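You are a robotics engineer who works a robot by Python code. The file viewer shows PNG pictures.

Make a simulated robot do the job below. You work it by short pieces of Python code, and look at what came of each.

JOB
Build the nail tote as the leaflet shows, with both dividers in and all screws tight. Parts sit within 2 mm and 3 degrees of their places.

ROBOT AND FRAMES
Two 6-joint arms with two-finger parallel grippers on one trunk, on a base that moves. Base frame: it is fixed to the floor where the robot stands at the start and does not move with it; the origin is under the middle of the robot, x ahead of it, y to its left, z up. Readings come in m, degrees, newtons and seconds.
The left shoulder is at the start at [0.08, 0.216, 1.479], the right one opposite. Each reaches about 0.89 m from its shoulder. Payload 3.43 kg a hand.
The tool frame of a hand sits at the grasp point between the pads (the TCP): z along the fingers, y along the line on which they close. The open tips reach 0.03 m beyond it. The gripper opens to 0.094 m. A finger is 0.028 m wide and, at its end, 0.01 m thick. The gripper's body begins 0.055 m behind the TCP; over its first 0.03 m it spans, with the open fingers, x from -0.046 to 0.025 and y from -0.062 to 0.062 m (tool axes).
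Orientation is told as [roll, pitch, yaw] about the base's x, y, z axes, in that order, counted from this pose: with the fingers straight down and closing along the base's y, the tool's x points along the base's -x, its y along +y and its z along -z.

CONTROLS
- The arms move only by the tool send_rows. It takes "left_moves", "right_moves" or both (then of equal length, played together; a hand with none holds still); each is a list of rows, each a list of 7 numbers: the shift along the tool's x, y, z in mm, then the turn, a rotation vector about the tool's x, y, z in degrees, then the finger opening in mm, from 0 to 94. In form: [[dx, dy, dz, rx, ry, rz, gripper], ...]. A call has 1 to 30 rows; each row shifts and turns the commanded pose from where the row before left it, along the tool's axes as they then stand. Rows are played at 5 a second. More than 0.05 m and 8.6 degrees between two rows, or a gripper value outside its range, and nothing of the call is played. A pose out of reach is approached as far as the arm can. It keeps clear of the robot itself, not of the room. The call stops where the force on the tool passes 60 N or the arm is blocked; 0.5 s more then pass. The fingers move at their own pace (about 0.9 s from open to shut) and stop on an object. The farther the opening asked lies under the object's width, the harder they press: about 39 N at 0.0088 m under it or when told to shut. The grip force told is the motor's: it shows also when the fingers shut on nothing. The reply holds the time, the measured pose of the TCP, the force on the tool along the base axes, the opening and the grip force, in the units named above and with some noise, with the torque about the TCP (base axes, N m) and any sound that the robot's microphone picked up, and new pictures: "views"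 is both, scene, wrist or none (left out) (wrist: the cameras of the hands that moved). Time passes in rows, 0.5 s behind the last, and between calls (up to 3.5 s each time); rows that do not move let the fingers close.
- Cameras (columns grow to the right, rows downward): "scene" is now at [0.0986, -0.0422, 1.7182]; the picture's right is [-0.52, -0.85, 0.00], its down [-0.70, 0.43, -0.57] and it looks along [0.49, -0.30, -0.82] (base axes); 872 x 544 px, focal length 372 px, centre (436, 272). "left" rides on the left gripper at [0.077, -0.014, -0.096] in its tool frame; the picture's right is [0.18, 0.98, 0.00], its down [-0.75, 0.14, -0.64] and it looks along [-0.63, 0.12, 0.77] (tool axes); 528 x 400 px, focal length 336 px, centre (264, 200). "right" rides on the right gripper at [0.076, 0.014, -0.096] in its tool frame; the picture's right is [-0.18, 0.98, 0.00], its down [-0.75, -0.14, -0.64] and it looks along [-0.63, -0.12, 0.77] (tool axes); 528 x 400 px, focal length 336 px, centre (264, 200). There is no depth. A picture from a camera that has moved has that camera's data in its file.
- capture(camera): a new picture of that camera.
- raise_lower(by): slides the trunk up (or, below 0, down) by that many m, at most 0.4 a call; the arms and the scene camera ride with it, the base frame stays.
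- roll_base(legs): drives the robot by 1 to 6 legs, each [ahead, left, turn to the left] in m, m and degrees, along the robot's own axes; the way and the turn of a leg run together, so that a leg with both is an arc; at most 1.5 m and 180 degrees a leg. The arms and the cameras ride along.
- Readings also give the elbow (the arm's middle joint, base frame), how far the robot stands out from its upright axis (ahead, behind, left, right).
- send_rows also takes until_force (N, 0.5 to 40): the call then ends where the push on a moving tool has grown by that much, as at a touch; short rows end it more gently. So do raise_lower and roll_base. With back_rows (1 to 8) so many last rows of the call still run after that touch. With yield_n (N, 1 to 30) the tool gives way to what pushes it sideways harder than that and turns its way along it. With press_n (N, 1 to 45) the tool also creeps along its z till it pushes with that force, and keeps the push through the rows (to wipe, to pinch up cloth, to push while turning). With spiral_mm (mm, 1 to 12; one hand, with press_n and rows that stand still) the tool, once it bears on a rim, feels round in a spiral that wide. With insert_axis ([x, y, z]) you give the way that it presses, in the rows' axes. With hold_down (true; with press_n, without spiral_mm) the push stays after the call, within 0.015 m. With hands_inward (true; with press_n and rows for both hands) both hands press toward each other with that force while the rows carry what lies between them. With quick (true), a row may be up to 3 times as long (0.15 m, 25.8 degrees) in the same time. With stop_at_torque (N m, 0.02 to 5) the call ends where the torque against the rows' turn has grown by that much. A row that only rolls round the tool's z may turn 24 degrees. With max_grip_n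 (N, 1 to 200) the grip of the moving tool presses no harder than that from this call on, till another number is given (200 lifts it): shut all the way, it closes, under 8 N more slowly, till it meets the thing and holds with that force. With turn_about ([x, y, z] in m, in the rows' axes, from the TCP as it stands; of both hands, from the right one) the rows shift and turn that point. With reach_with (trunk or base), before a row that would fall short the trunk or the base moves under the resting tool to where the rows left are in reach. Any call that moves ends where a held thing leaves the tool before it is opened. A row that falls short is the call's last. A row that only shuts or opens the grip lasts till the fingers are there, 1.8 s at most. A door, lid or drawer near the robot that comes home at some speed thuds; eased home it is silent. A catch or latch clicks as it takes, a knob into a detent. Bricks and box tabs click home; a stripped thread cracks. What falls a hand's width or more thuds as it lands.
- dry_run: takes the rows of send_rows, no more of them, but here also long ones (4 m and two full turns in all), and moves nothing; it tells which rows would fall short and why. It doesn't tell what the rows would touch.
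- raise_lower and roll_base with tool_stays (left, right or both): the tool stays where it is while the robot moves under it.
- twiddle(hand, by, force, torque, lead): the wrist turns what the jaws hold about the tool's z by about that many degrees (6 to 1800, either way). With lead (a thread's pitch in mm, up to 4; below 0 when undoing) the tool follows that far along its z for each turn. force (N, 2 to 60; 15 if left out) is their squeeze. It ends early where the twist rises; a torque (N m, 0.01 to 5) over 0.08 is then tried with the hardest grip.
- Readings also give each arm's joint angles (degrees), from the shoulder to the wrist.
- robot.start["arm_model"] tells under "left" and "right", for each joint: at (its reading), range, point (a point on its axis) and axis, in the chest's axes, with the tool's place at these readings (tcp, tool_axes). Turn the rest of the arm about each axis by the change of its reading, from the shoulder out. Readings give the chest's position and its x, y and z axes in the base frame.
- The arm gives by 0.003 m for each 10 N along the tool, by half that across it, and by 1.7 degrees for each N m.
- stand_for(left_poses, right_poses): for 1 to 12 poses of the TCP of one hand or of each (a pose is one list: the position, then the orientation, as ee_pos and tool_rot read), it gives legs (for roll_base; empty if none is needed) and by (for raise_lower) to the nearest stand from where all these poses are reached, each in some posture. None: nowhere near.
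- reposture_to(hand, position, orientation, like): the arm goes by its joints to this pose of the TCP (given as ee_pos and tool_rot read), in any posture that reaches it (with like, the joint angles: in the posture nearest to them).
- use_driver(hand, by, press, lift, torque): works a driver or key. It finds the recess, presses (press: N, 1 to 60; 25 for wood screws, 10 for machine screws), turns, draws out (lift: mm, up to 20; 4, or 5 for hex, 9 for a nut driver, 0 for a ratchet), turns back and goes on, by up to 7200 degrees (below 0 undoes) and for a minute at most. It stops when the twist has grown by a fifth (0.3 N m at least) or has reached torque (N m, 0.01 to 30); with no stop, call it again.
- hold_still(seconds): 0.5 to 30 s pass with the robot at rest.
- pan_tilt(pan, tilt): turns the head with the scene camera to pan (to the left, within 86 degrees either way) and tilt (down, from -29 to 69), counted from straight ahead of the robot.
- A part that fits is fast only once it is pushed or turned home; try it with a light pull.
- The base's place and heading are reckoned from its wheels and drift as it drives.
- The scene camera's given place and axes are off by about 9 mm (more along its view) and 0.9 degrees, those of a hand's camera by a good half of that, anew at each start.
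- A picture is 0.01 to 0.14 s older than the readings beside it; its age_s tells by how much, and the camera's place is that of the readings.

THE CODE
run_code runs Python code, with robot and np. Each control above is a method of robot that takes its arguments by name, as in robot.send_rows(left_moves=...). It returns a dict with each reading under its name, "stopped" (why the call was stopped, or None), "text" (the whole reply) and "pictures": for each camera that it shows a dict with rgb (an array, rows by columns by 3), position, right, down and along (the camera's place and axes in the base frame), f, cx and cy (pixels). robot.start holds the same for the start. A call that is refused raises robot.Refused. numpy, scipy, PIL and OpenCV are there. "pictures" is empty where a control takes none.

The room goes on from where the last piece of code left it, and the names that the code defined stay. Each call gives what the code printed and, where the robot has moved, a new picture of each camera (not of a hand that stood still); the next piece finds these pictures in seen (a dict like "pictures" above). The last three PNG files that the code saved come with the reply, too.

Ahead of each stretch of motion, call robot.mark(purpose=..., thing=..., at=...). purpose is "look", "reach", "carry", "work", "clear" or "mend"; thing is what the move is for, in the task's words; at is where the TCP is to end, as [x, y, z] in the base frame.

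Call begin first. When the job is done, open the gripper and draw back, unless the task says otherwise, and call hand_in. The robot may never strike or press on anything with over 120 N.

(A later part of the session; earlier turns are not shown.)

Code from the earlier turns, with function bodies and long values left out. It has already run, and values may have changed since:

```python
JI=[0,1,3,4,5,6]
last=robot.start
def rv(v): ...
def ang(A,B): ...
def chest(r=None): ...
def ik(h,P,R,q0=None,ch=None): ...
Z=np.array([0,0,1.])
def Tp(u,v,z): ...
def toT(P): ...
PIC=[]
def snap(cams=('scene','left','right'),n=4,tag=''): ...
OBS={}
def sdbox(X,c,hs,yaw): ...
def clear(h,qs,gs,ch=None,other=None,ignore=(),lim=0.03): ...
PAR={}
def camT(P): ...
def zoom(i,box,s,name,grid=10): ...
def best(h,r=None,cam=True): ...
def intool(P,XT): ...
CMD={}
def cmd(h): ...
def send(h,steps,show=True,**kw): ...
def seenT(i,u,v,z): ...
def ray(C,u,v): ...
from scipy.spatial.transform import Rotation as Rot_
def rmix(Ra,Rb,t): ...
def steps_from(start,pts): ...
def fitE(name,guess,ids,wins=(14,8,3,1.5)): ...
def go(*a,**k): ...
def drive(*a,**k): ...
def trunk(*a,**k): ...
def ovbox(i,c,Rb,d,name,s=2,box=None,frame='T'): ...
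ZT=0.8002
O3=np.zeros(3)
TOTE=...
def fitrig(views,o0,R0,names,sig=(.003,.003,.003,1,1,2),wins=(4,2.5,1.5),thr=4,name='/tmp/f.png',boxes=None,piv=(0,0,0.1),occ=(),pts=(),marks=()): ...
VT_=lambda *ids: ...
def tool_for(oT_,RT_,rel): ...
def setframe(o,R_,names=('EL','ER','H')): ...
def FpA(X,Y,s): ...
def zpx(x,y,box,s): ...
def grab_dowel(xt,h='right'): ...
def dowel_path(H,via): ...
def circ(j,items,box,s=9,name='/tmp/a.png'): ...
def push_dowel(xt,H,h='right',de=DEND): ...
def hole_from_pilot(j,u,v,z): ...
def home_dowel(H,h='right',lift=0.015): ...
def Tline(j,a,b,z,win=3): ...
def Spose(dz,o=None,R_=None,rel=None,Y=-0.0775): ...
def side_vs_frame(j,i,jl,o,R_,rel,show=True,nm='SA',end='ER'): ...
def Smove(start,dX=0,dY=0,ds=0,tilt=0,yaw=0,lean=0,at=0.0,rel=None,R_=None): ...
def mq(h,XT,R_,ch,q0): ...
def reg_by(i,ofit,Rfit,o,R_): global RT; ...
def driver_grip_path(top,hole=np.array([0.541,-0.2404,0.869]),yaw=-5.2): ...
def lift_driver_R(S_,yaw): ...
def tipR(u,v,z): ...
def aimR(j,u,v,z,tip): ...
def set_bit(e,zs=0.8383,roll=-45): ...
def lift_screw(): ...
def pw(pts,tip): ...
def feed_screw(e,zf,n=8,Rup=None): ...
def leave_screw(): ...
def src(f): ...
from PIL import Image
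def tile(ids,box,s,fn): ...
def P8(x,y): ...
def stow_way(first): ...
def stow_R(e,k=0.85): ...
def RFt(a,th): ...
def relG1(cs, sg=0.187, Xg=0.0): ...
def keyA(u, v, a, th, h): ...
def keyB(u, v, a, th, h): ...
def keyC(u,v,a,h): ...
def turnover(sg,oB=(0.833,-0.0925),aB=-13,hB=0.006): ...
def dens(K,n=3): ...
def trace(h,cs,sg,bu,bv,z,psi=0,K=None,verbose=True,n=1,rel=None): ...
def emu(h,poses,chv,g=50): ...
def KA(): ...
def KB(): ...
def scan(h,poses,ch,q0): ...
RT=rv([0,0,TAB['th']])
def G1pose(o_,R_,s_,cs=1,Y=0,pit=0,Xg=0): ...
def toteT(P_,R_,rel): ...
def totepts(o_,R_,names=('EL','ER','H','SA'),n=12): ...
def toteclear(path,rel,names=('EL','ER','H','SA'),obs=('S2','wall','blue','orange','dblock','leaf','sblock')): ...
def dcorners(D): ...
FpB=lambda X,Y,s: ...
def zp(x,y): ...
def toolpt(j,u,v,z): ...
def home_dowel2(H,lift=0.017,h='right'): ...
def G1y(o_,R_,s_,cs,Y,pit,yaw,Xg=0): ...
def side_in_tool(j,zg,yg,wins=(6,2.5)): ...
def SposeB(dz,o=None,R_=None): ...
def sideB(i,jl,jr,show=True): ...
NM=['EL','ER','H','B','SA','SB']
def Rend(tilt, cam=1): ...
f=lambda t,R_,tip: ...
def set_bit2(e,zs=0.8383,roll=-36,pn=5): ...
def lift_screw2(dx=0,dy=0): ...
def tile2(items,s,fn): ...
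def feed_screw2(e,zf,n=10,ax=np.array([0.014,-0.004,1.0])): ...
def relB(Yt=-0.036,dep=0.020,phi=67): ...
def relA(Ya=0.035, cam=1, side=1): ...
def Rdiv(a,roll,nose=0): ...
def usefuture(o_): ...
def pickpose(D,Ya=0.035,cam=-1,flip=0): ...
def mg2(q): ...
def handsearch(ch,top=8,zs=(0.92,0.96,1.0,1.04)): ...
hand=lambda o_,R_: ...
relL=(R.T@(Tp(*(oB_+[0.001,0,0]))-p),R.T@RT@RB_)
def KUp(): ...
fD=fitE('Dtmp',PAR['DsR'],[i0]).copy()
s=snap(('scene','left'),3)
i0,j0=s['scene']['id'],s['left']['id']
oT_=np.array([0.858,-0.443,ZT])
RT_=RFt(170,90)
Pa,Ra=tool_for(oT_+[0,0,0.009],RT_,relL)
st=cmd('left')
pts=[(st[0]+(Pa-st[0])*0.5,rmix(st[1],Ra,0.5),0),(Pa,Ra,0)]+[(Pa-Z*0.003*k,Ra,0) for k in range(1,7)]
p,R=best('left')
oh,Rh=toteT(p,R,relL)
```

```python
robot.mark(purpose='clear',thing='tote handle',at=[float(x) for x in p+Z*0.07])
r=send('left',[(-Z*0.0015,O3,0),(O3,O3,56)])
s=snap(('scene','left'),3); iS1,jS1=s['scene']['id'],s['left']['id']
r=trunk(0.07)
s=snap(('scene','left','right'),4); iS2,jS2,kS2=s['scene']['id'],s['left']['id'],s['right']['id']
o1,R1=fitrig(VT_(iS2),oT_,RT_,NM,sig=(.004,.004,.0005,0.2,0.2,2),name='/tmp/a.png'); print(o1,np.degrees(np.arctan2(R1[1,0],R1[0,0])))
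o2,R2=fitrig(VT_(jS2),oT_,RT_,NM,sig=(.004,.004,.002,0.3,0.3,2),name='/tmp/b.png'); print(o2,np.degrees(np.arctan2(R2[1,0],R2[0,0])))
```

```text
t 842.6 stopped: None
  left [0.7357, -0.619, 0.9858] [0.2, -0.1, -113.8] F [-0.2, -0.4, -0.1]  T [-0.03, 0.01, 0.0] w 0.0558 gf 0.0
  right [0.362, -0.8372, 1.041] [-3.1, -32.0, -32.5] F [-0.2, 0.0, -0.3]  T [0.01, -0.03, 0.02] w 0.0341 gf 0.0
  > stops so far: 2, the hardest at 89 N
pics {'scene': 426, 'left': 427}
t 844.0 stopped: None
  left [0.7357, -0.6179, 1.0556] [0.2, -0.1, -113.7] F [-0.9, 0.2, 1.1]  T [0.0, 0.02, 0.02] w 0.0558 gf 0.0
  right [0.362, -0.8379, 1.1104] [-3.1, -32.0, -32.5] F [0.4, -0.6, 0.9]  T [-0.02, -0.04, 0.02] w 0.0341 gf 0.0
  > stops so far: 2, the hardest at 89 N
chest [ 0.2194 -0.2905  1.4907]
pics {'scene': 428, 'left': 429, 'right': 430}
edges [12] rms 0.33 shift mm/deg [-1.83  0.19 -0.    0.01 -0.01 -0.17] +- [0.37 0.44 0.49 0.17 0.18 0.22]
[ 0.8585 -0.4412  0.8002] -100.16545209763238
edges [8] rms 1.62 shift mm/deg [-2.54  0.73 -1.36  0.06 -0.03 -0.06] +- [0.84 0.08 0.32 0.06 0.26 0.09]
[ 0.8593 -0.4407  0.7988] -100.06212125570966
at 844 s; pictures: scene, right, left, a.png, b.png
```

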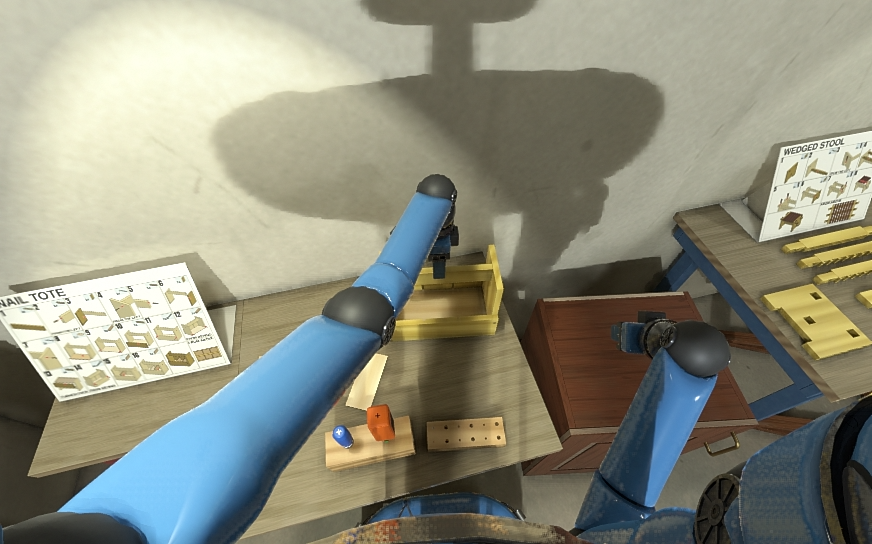

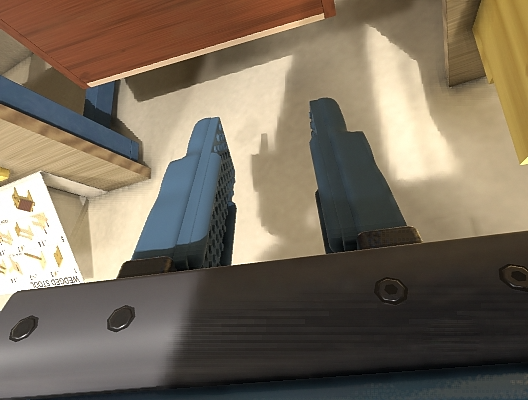

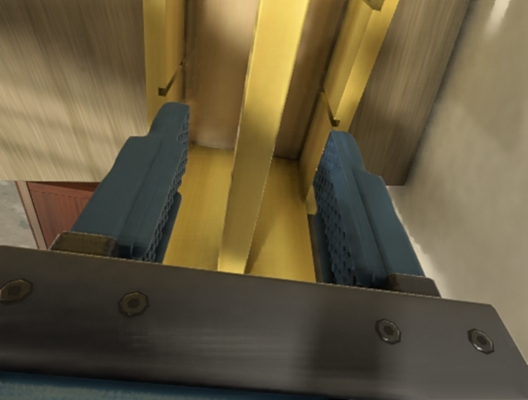

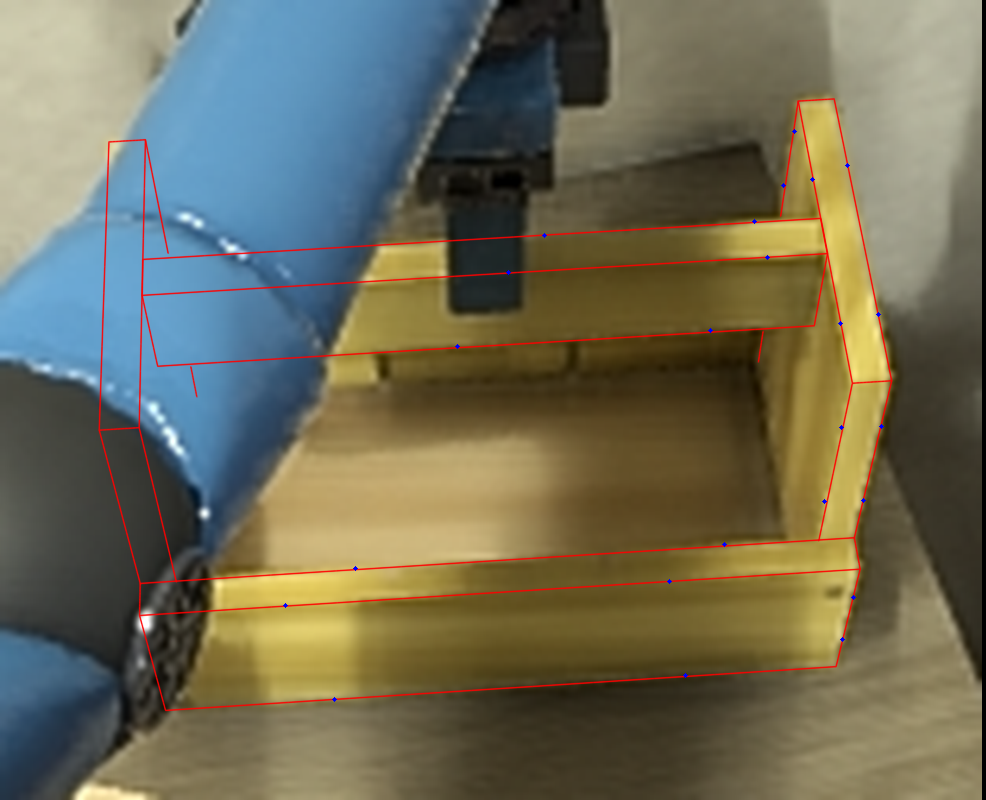

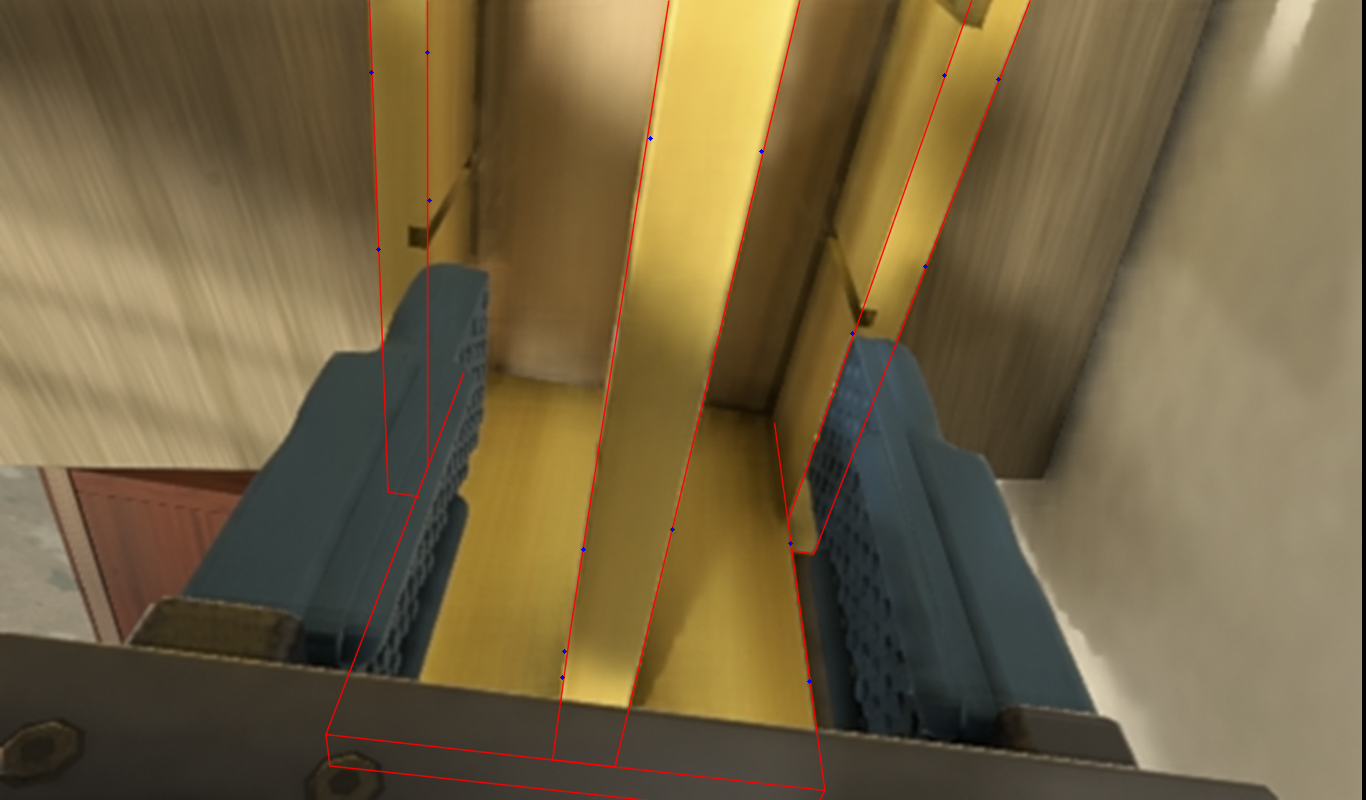

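```python
oT_=np.array([0.8587,-0.441,ZT]); RT_=RFt(169.87,90); setframe(oT_,RT_,NM)
bx1=(110,105,170,155); bx2=(325,145,385,195); bx3=(375,0,435,50)
ims=[zoom(425,b,9,None,False) for b in (bx1,bx2,bx3)]
Image.fromarray(np.hstack(ims)).save('/tmp/a.png')
ims=[zoom(jS1,b,9,None,False) for b in (bx1,bx2,bx3)]
Image.fromarray(np.hstack(ims)).save('/tmp/b.png')
```

```text
at 844 s; pictures: a.png, b.png
```

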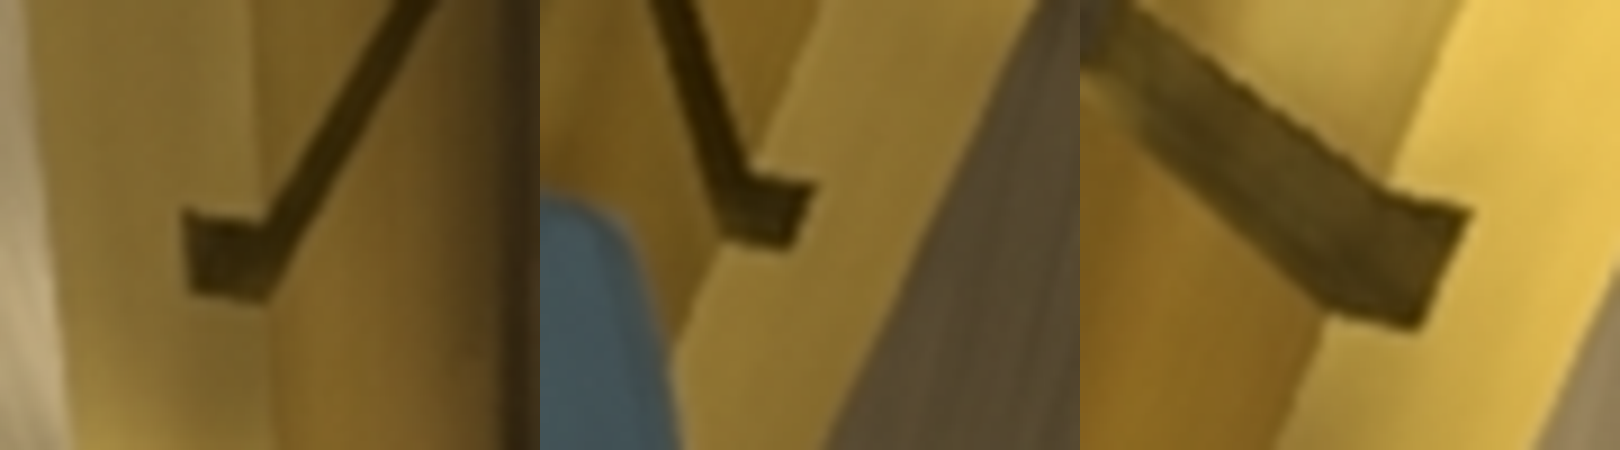

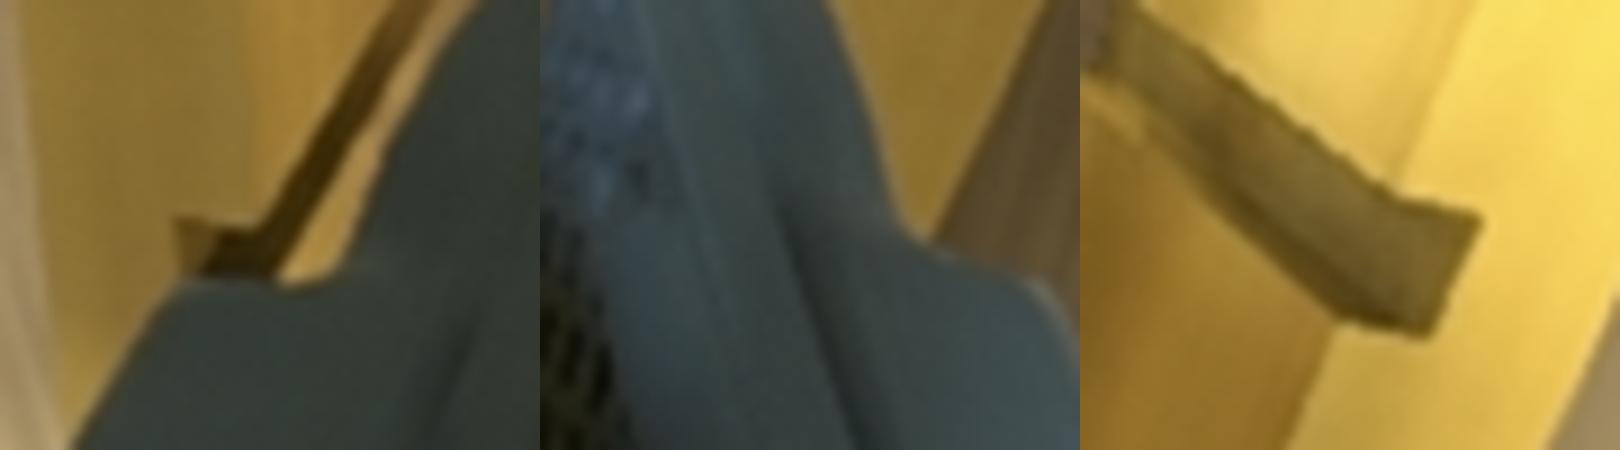

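```python
p425=PIC[425]; C=camT(p425)
oh=np.array([0.8552,-0.4533,0.8286]); oq,Rq=fitrig(VT_(425),oh,RFt(169.2,90),NM,sig=(.004,.004,.003,1,1,2),name=None)
def onF(C,u,v,o_,R_,s_):
    o,d=ray(C,u,v); o2=R_.T@(o-o_); d2=R_.T@d; return o2+d2*(s_-o2[2])/d2[2]
for bx,off,pts in ((bx1,0,[(182,213),(262,223),(188,293),(267,302)]),(bx2,540,[(751,177),(818,185),(722,240),(790,250)]),(bx3,1080,[(1385,195),(1474,210),(1326,312),(1419,331)])):
    print([ (onF(C,*zpx(x-off,y,bx,9),oq,Rq,0.0905)[:2]*1000).round(2) for x,y in pts])
```

```text
edges [8] rms 1.20 shift mm/deg [-0.53 -0.96  0.09 -0.1   0.63  0.05] +- [0.79 0.06 0.19 0.05 0.2  0.08]
[array([ 40.35, -75.5 ]), array([ 40.09, -70.  ]), array([ 46.85, -75.53]), array([ 46.54, -69.99])]
[array([40.49, 69.51]), array([40.22, 74.76]), array([46.49, 69.33]), array([46.4 , 74.81])]
[array([-49.43,  69.49]), array([-49.65,  74.83]), array([-43.06,  68.95]), array([-43.11,  74.74])]
at 844 s; pictures: none, as the robot has not moved
```

```python
fD=fitE('Dtmp',fD,[iS2]).copy(); PAR['DsR']=fD.copy()
ch=chest(); aT=-10.13
def divT(X,Y,s_,nose=0,yaw=0,roll=90): return oT_+RT_@[X,Y,s_],Rdiv(aT+yaw,roll,nose)
qLn=np.array(last['left_joint angles']); qRn=np.array(last['right_joint angles'])
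qLp=ik('left',*pickpose(fD),qLn,ch); qRi=ik('right',*tool_for(*divT(-0.045,-0.10,0.135),relB()),qRn,ch); print(qLp.round(0),qRi.round(0))
res=[]
for u in (0.68,0.70,0.72,0.74):
  for v in (-0.20,-0.23,-0.26,-0.29,-0.32,-0.35):
    for z in (0.90,0.93,0.96,0.99):
      for a in (-20,-10,0,10):
        for roll in (45,55,65,75,90):
          for nose in (-15,0):
            c=np.array([u,v,z]); Rd=Rdiv(a,roll,nose)
            qa=ik('left',*tool_for(c,Rd,relA(0.035,-1)),qLp,ch)
            if qa is None or mg2(qa)<22: continue
            qb=ik('right',*tool_for(c,Rd,relB()),qRi,ch)
            if qb is None or mg2(qb)<22: continue
            res.append((np.abs(qa-qLp).sum()+np.abs(qb-qRi).sum(),u,v,z,a,roll,nose,qa,qb))
res.sort(key=lambda r:r[0]); n=0; print(len(res))
for r_ in res:
    ca=clear('left',[r_[7]],[64],ch,other=[(r_[8],30)],lim=0.03); cb=clear('right',[r_[8]],[30],ch,lim=0.03)
    arm=ca.pop('arm',None)
    if ca or cb or (arm and arm[0]<0.004): continue
    print(np.round(r_[:7],2),r_[7].round(0)[JI],r_[8].round(0)[JI],arm); n+=1
    if n>=14: break
```

```text
rms 0.17
Dtmp [  0.7057  -0.2081 -27.5435] +- [0.0006 0.0009 1.2926]
[ -8.  14.   0.  62.  -0. -76.  -9.] [-33.   9.   0.  91. -12. -81.  33.]
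2056
[161.99   0.72  -0.32   0.96   0.    75.     0.  ] [  9.  15.  58.  76. -85. -17.] [-33.   1. 105.   4. -79.  26.] None
[162.07   0.72  -0.32   0.99   0.    75.     0.  ] [  9.  12.  67.  75. -87. -10.] [-33.   2. 109.   4. -84.  26.] None
[163.3    0.72  -0.29   0.99   0.    75.     0.  ] [ 13.  13.  67.  75. -91. -11.] [-37.   4. 107.   2. -84.  30.] None
[165.29   0.74  -0.26   0.99   0.    65.     0.  ] [ 15.  15.  71.  65. -93.  -6.] [-35.   6. 102.  11. -76.  30.] None
[166.1    0.7   -0.32   0.96   0.    75.     0.  ] [  9.  11.  63.  76. -85. -15.] [-34.  -2. 108.   4. -79.  27.] None
[167.66   0.7   -0.32   0.96 -10.    65.     0.  ] [  6.  15.  65.  64. -91. -12.] [-33.  -5. 109.   7. -71.  37.] None
[168.92   0.72  -0.29   0.96   0.    65.     0.  ] [ 12.  12.  69.  65. -88.  -9.] [-31.   0. 103.  13. -73.  26.] None
[169.72   0.7   -0.35   0.96   0.    75.     0.  ] [  5.  11.  63.  77. -81. -14.] [-29.  -3. 110.   6. -79.  22.] None
[169.77   0.68  -0.35   0.93 -10.    65.     0.  ] [  2.  14.  61.  65. -85. -15.] [-29. -10. 108.  10. -66.  33.] None
[170.44   0.68  -0.35   0.96 -10.    75.     0.  ] [  4.  15.  58.  75. -89. -18.] [-35.  -6. 112.  -2. -79.  38.] None
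[171.56   0.68  -0.35   0.99 -10.    75.     0.  ] [  4.  13.  67.  75. -91. -11.] [-35.  -5. 117.  -2. -84.  38.] None
[172.1    0.74  -0.26   0.99  10.    75.     0.  ] [ 18.  10.  71.  75. -86.  -9.] [-36.   9. 100.   7. -83.  20.] None
[174.04   0.74  -0.23   0.99  10.    75.     0.  ] [ 22.  11.  69.  75. -90. -10.] [-40.  11.  98.   5. -82.  23.] None
[174.4    0.68  -0.35   0.96 -10.    65.     0.  ] [  2.  12.  69.  65. -88.  -9.] [-29. -10. 113.   9. -71.  33.] None
at 844 s; pictures: none, as the robot has not moved
```

```python
Pk,Rk=pickpose(fD); p,R=best('left'); CMD.clear()
WL=[(Tp(0.815,-0.35,1.075),rmix(R,Rk,0.3),64),(Tp(0.745,-0.235,1.04),rmix(R,Rk,0.85),80),(Tp(*(toT(Pk)+[0,0,0.10])),Rk,82),(Pk+Z*0.028,Rk,82)]
pp=go(left=WL,blend=0.45,dry=True)
robot.mark(purpose='reach',thing='first divider',at=[float(x) for x in Pk])
r=go(left=WL,blend=0.45,show=False)
s=snap(('scene','left'),4); i0,j0=s['scene']['id'],s['left']['id']
fD2=fitE('Dtmp',fD,[j0]).copy(); print(toT(best('left')[0]),toT(pickpose(fD2)[0]))
ovbox(j0,np.array([fD2[0],fD2[1],ZT+0.003]),rv([0,0,fD2[2]]),np.array([0.1505,0.064,0.006]),'/tmp/a.png')
```

```text
left rows 15 min margin 1.3 max step 12.5 end [ -8.  12.   0.  69.  -0. -82.  -9.]
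  near: {'f_H': (0.022, 'finger', 0), 'f_ER': (0.017, 'finger', 6), 'table': (0.027, 'finger', 14)}
every row is in reach
pics {'scene': 431, 'left': 432}
rms 0.91
Dtmp [  0.7064  -0.2096 -27.4575] +- [0.0001 0.0001 0.1112]
[ 0.7382 -0.228   0.8575] [ 0.7374 -0.2258  0.8297]
at 847 s; pictures: scene, left, a.png
```

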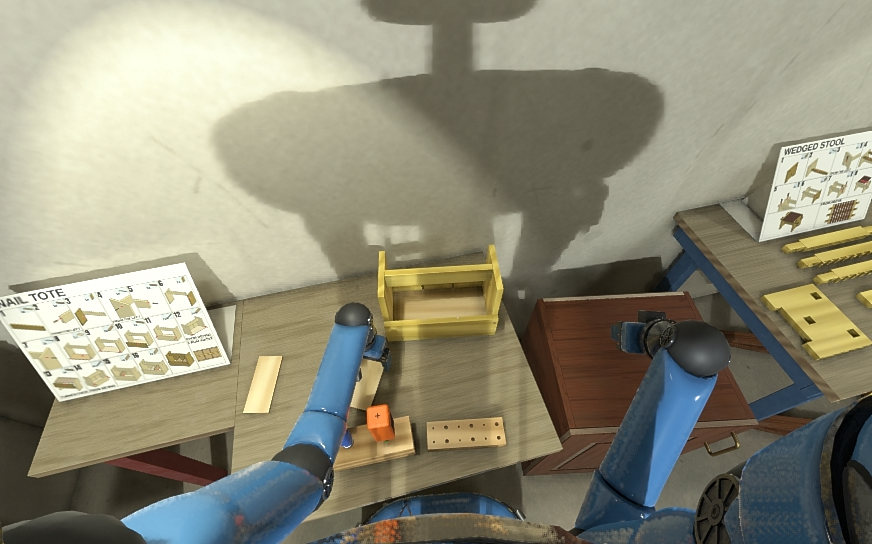

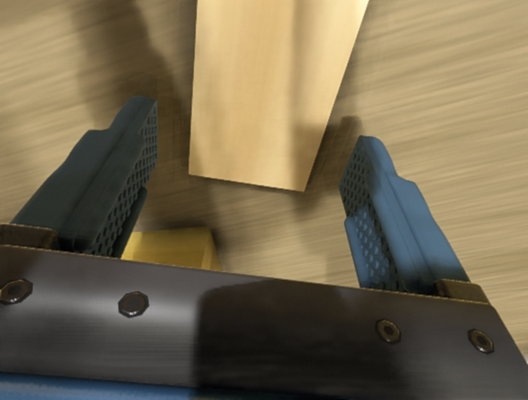

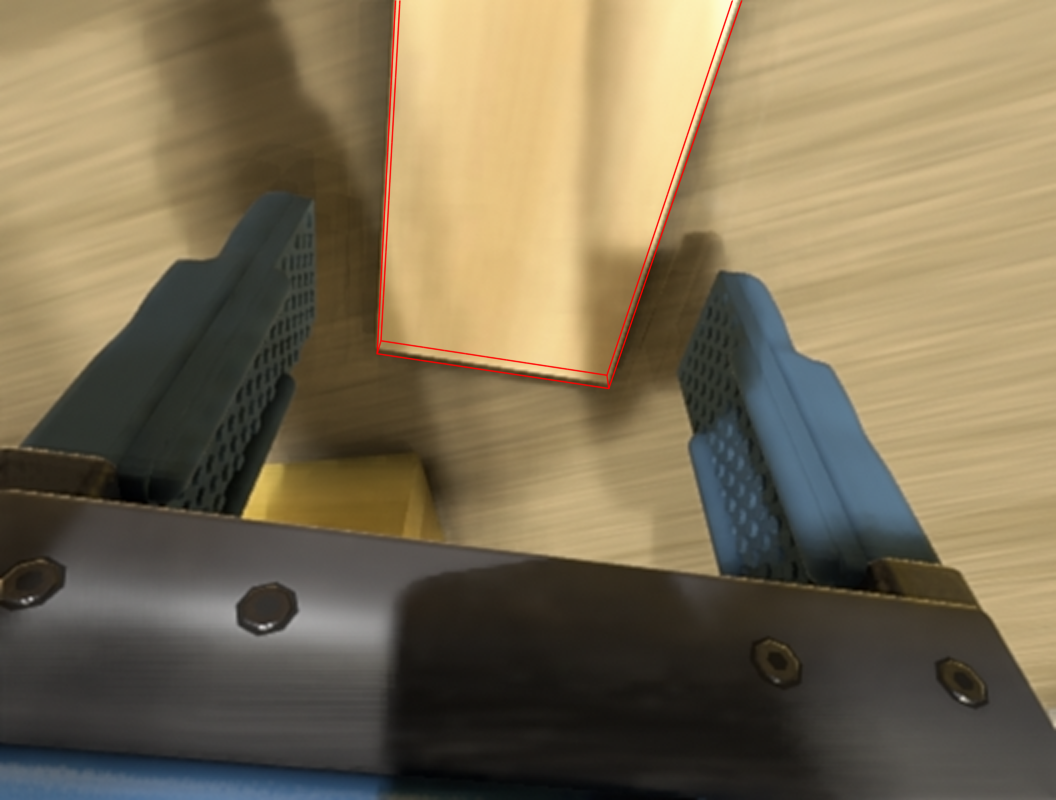

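```python
o1,R1=fitrig(VT_(i0),oT_,RT_,NM,sig=(.004,.004,.0005,0.2,0.2,2),name=None); print(o1,np.degrees(np.arctan2(R1[1,0],R1[0,0])))
oTs,RTs=o1,R1
fL=fitE('Dtmp',PAR['DsL'],[i0]).copy(); PAR['DsL']=fL.copy()
Pk,Rk=pickpose(fD2); st=cmd('left'); p,R=best('left'); off=(st[0]-p)*[0.7,0.7,0]
pts=[(Pk+off+Z*0.014,Rk,78),(Pk+off+Z*0.005,Rk,76)]+[(Pk+off+Z*(0.003-0.002*k),Rk,76) for k in range(5)]
r=send('left',steps_from(st,pts),until_force=4)
print(toT(best('left')[0]),toT(Pk))
```

```text
edges [16] rms 0.38 shift mm/deg [ 0.25  0.06 -0.05  0.08 -0.02 -0.04] +- [0.31 0.41 0.46 0.17 0.17 0.19]
[ 0.8588 -0.4413  0.8002] -100.16710170097406
rms 0.31
Dtmp [  0.763    0.0575 -13.3889] +- [0.0004 0.0003 0.4546]
t 849.7 stopped: stopped in row 7 (left hand): the force on the tool changed by as much as was asked; the commanded pose now lies on the row's line, as far along as the tool got
  left [0.6687, -0.382, 0.8303] [0.0, 0.0, -41.3] F [0.3, 0.8, 1.1]  T [0.0, 0.04, -0.03] w 0.0758 gf 0.3
  right [0.3623, -0.8378, 1.1107] [-3.1, -32.0, -32.5] F [0.1, -0.1, -0.1]  T [0.0, -0.03, -0.01] w 0.0341 gf 0.1
  > stops so far: 2, the hardest at 89 N
  > stopped in row 7 (left hand): the force on the tool changed by as much as was asked; the commanded pose now lies on the row's line, as far along as the tool got
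[ 0.7373 -0.2258  0.8302] [ 0.7374 -0.2258  0.8297]
at 850 s; pictures: scene, left
```

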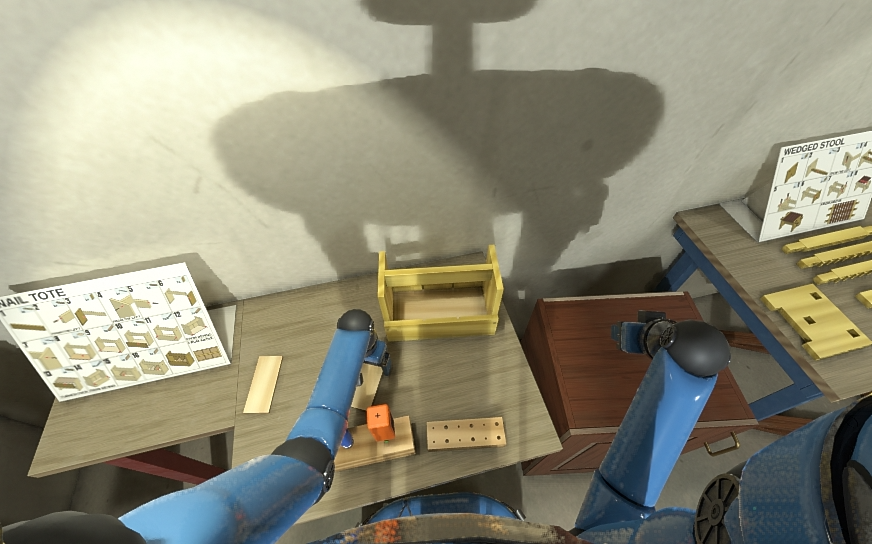

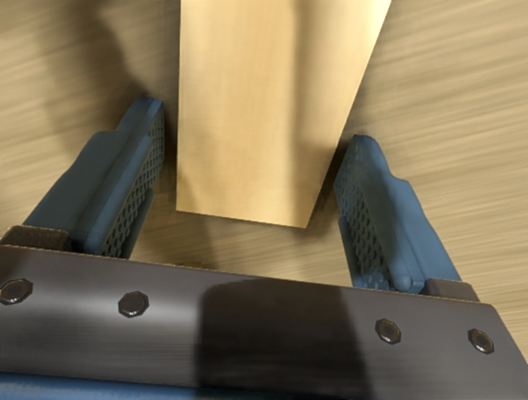

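```python
r=send('left',[(O3,O3,0)],max_grip_n=16)
CMD.clear(); p,R=best('left')
s=snap(('left',),4); j0=s['left']['id']
fD3=fitE('Dtmp',fD2,[j0]).copy()
relD=(R.T@(Tp(fD3[0],fD3[1],ZT+0.003)-p),R.T@RT@Rdiv(fD3[2],0)); print(relD[0],relA(0.035,-1)[0],ang(relD[1],relA(0.035,-1)[1]))
cH=np.array([0.72,-0.31,0.975]); RH=Rdiv(-4,70,0)
def divpts(o_,R_,n=8):
    V=np.array([[x,y,z] for x in np.linspace(-.075,.075,n) for y in (-.003,.003) for z in (-.032,0,.032)]); return o_+V@R_.T
def divclear(path,rel,lim=0.04):
    out={}
    for k,(P_,R_,g) in enumerate(path):
        X=divpts(*toteT(P_,R_,rel),31)
        for n in OBS:
            d=sdbox(X,*OBS[n]).min()
            if d<lim and (n not in out or d<out[n][0]): out[n]=(round(float(d),4),k)
    return out
PLh,RLh_=tool_for(cH,RH,relD); PRh,RRh=tool_for(cH,RH,relB())
WL=[(p+Z*0.05,R,0),tool_for(np.array([0.71,-0.235,0.93]),Rdiv(-16,32),relD)+(0,),(PLh,RLh_,0)]
pR,RRc=best('right')
WR=[(Tp(0.62,-0.50,1.12),rmix(RRc,RRh,0.6),34),(PRh-RRh[:,2]*0.055,RRh,34)]
pp=go(left=WL,right=WR,blend=0.45,dry=True); print(divclear(pp['left'],relD))
```

```text
t 851.2 stopped: None
  left [0.6684, -0.3801, 0.8299] [0.0, 0.0, -41.3] F [0.3, 0.3, 0.7] [-0.16, 0.03, 0.88] T [-0.05, -0.02, 0.02] w 0.0631 gf 15.3
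  right [0.3622, -0.8378, 1.1107] [-3.1, -32.0, -32.5] F [0.0, -0.5, 0.3] [0.0, 0.09, -0.08] T [-0.02, 0.02, 0.0] w 0.0341 gf 0.0
  > stops so far: 2, the hardest at 89 N
pics {'left': 433}
rms 2.35
Dtmp [  0.7065  -0.2075 -27.6666] +- [0.0001 0.0001 0.0846]
[0.0342 0.001  0.0273] [0.035  0.     0.0265] 0.23218673512564006
left rows 13 min margin 17.0 max step 7.9 end [ 10.  15.   0.  64.  70. -90. -11.]
right rows 13 min margin 8.3 max step 6.5 end [-32.  -2.   0. 118.   6. -87.  31.]
  near: {'table': (0.022, 'finger', 0)}
every row is in reach
{'table': (0.0217, 0), 'f_SA': (0.0361, 3), 'f_ER': (0.0183, 11)}
at 851 s; pictures: scene, left
```

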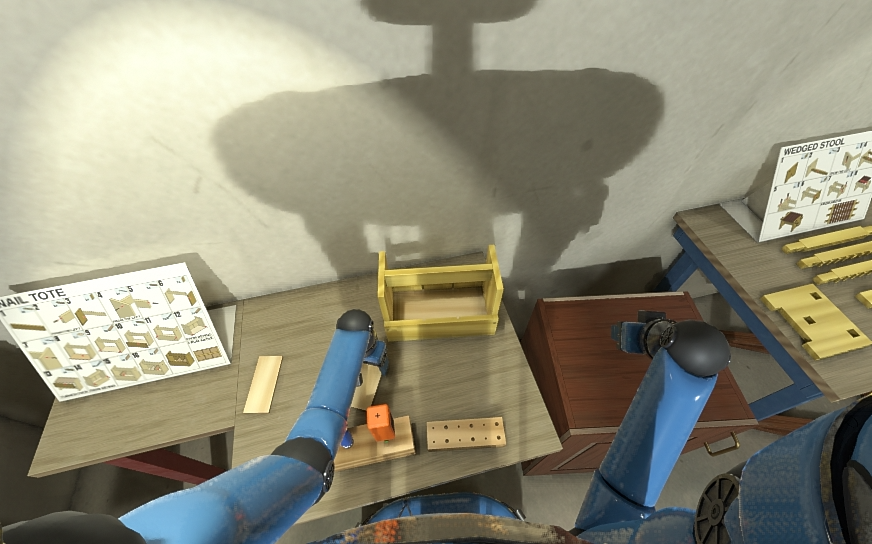

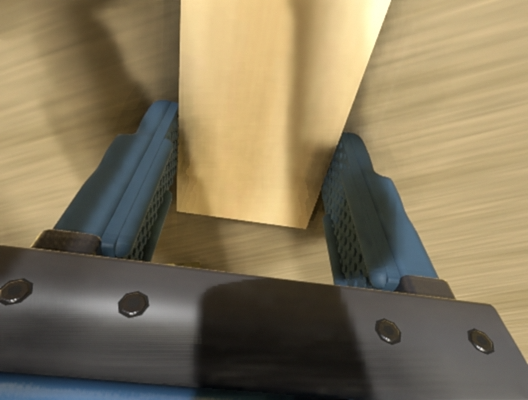

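```python
relD=(np.array([0.0345,0,0.027]),relD[1])
cH=np.array([0.708,-0.312,0.975]); RH=Rdiv(-4,70,0)
PLh,RLh_=tool_for(cH,RH,relD); PRh,RRh=tool_for(cH,RH,relB())
WL=[(p+Z*0.05,R,0),tool_for(np.array([0.705,-0.235,0.93]),Rdiv(-16,32),relD)+(0,),(PLh,RLh_,0)]
WR=[(Tp(0.62,-0.50,1.12),rmix(RRc,RRh,0.6),34),(PRh-RRh[:,2]*0.052,RRh,34)]
robot.mark(purpose='carry',thing='first divider, to the right hand',at=[float(x) for x in PLh])
r=go(left=WL,right=WR,blend=0.45,speed=0.85)
s=snap(('scene','left','right'),4); i0,j0,k0=[s[c]['id'] for c in ('scene','left','right')]
TOTE['D']=(np.zeros(3),np.array([0.1505,0.006,0.064]))
p,R=best('left'); oD,RD=toteT(p,R,relD); print(oD)
oDf,RDf=fitrig(VT_(i0,k0),oD,RD,['D'],sig=(.003,.003,.003,1.5,1.5,1.5),piv=(0,0,0),name='/tmp/a.png'); print(oDf)
```

```text
left rows 13 min margin 16.8 max step 8.0 end [  9.  13.   0.  67.  70. -90. -10.]
right rows 13 min margin 8.3 max step 6.5 end [-32.  -3.   0. 119.   6. -87.  32.]
  near: {'table': (0.022, 'finger', 0)}
t 854.4 stopped: None
  left [0.6621, -0.4454, 0.9828] [-70.0, 0.0, -17.4] F [-0.4, 0.0, -1.4]  T [0.0, -0.03, -0.02] w 0.0631 gf 15.0
  right [0.5462, -0.4656, 1.0553] [21.7, -21.7, -26.1] F [0.6, 0.1, -0.8]  T [0.04, 0.0, -0.01] w 0.0341 gf 0.0
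  > stops so far: 2, the hardest at 89 N
   left T [ 0.7441 -0.2896  0.9835] err mm [-0.2 -0.5 -0.6] deg 0.43
   right T [ 0.6373 -0.3366  1.0563] err mm [-1.   0.5  0. ] deg 0.22
pics {'scene': 434, 'left': 435, 'right': 436}
[ 0.7081 -0.3127  0.9742]
edges [1, 7] rms 0.69 shift mm/deg [ 2.33  0.04 -3.72 -0.12 -0.04 -0.14] +- [1.39 0.16 1.67 0.17 0.8  0.11]
[ 0.7105 -0.3116  0.9708]
at 854 s; pictures: scene, right, left, a.png
```

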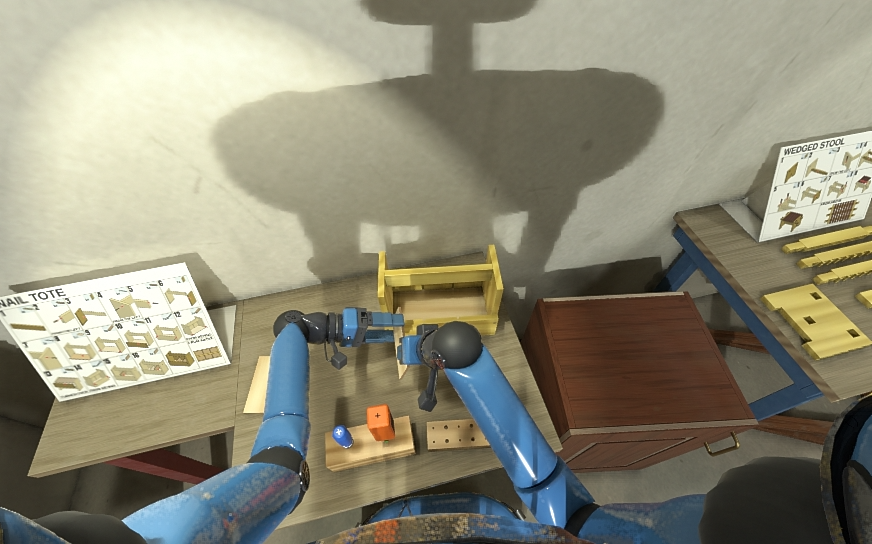

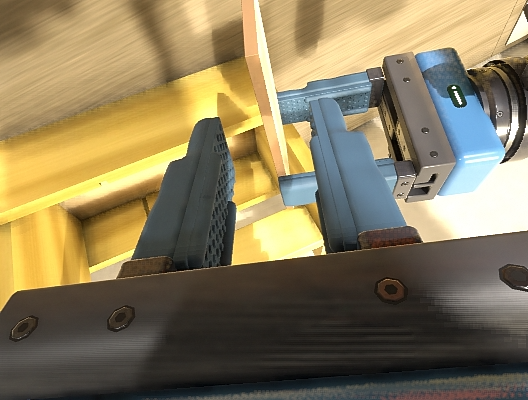

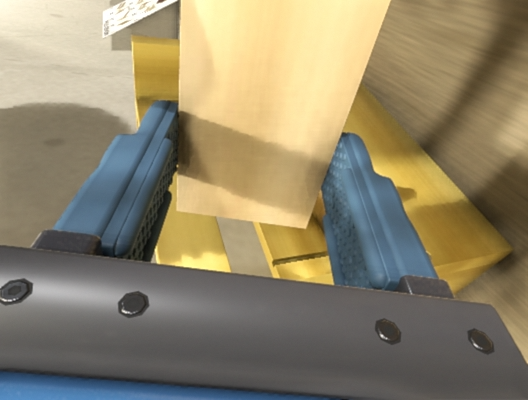

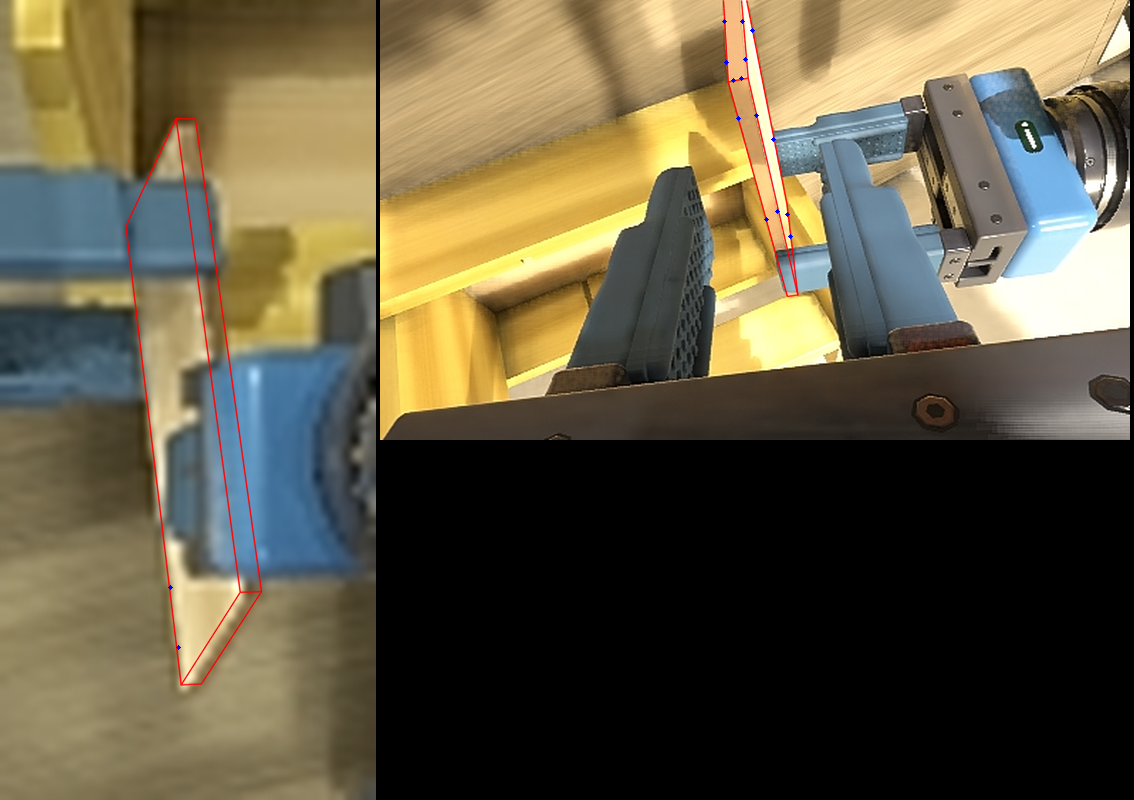

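```python
PRh,RRh=tool_for(oD+(oDf-oD)*0.3,RD,relB())
pR,RRc=best('right'); print(RRc.T@(PRh-pR),ang(RRc,RRh))
robot.mark(purpose='reach',thing='first divider, from the left hand',at=[float(x) for x in PRh])
r=go(right=[(PRh,RRh,22)],speed=0.6)
s=snap(('scene','left','right'),4); i0,j0,k0=[s[c]['id'] for c in ('scene','left','right')]
p,R=best('left'); oD,RD=toteT(p,R,relD)
oDf,RDf=fitrig(VT_(k0),oD,RD,['D'],sig=(.003,.003,.003,1.5,1.5,1.5),piv=(0,0,0),name='/tmp/a.png'); print(oDf)
pR,RRc=best('right'); print('pad point in R tool',intool(PIC[k0],oDf+RDf@[-0.04,0,0.022]),RRc.T@(Tp(*(oD+RD@[-0.04,0,0.022]))-pR))
```

```text
[-0.0008 -0.0015  0.0543] 0.3546743909286402
right rows 3 min margin 30.5 max step 5.4 end [-33.  -1.   0. 109.   6. -77.  31.]
t 855.4 stopped: None
  left [0.6619, -0.445, 0.9832] [-69.9, 0.0, -17.4] F [0.2, 0.4, -0.3]  T [-0.01, -0.02, -0.01] w 0.0631 gf 15.3
  right [0.5712, -0.4589, 1.0102] [21.7, -21.8, -25.6] F [-0.1, 0.6, -0.3]  T [-0.03, 0.01, -0.01] w 0.0221 gf 0.1
  > stops so far: 2, the hardest at 89 N
   right T [ 0.6606 -0.3226  1.0103] err mm [ 0.1 -0.1  1. ] deg 0.23
pics {'scene': 437, 'left': 438, 'right': 439}
edges [7] rms 0.61 shift mm/deg [ 2.13  2.07 -3.83 -0.09  0.31 -0.09] +- [0.91 0.11 1.09 0.13 0.57 0.08]
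[ 0.7101 -0.3093  0.9717]
pad point in R tool [0.0001 0.0003 0.0206] [0.0007 0.     0.0174]
at 855 s; pictures: scene, right, a.png
```

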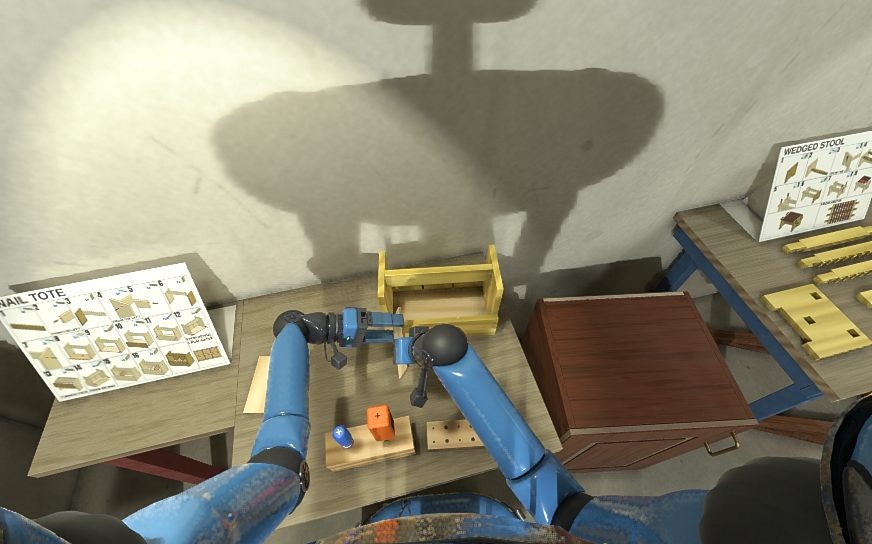

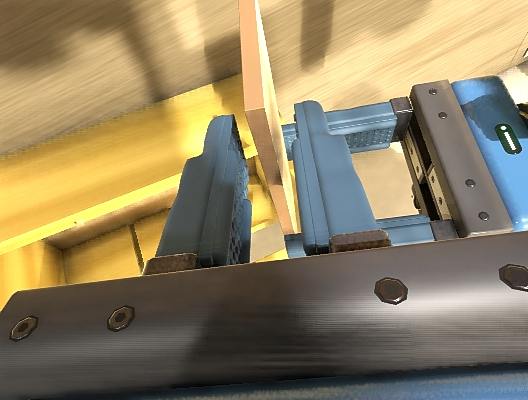

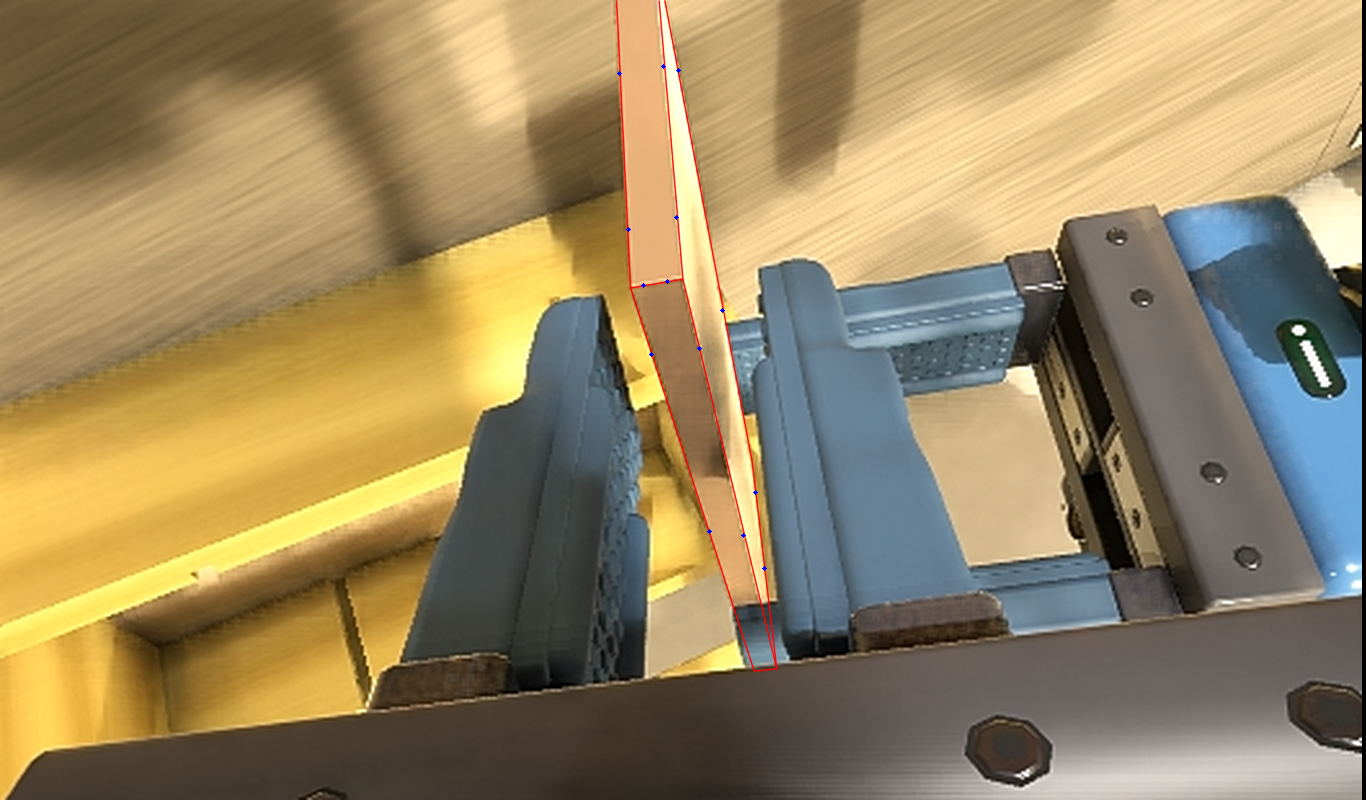

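```python
r=send('right',[(O3,O3,0)],max_grip_n=200)
s=snap(('left','right'),3); j1,k1=s['left']['id'],s['right']['id']
pL,RLc=best('left'); pR,RRc=best('right'); oD,RD=toteT(pL,RLc,relD)
relR0=(RRc.T@(Tp(*oD)-pR),RRc.T@RT@RD); print(relR0[0],relB()[0],Rot_.from_matrix(relB()[1].T@relR0[1]).as_rotvec(degrees=True))
assert last['right_grip_width']>0.004
robot.mark(purpose='clear',thing='first divider',at=[float(x) for x in pL-RLc[:,2]*0.11])
r=send('left',[(O3,O3,80)],max_grip_n=200)
CMD.pop('left',None)
r=go(left=[(pL-RLc[:,2]*0.11+RLc[:,0]*0.02,RLc,82)])
s=snap(('scene','left','right'),4); i0,j0,k0=[s[c]['id'] for c in ('scene','left','right')]
```

```text
t 856.1 stopped: None
  left [0.6618, -0.445, 0.9832] [-69.9, 0.0, -17.4] F [-0.1, 0.1, 0.1] [0.18, -0.16, -0.52] T [0.03, -0.05, 0.05] w 0.0631 gf 14.9
  right [0.5712, -0.4589, 1.01] [21.7, -21.7, -25.6] F [0.2, 1.1, -0.7] [0.1, 0.55, -0.11] T [-0.02, 0.01, 0.02] w 0.0091 gf 38.2
  > stops so far: 2, the hardest at 89 N
pics {'left': 440, 'right': 441}
[-0.0278  0.0006  0.053 ] [-0.0284  0.      0.0541] [ 0.0979 -0.2272 -0.0995]
t 856.9 stopped: None
  left [0.662, -0.445, 0.9829] [-69.9, 0.0, -17.4] F [0.3, -0.2, 0.4] [-0.11, 0.04, -0.05] T [-0.01, -0.03, 0.0] w 0.0801 gf 0.0
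  right [0.5713, -0.4589, 1.0099] [21.7, -21.7, -25.6] F [-0.1, 0.3, 0.4] [0.04, -0.11, 0.13] T [-0.01, 0.03, 0.0] w 0.0091 gf 38.7
  > stops so far: 2, the hardest at 89 N
left rows 4 min margin 9.6 max step 5.4 end [  24.   11.    0.   77.   68. -105.   -8.]
t 858.4 stopped: None
  left [0.6723, -0.3403, 1.0234] [-69.9, -0.1, -17.7] F [0.2, 0.5, 0.1]  T [0.0, 0.0, 0.02] w 0.0872 gf 0.1
  right [0.5713, -0.459, 1.0099] [21.7, -21.7, -25.6] F [0.8, 0.3, 0.4]  T [0.01, 0.0, 0.0] w 0.0091 gf 39.2
  > stops so far: 2, the hardest at 89 N
   left T [ 0.7295 -0.1851  1.0232] err mm [-1.  -0.2  1.5] deg 0.35
pics {'scene': 442, 'left': 443, 'right': 444}
at 858 s; pictures: scene, right, left
```

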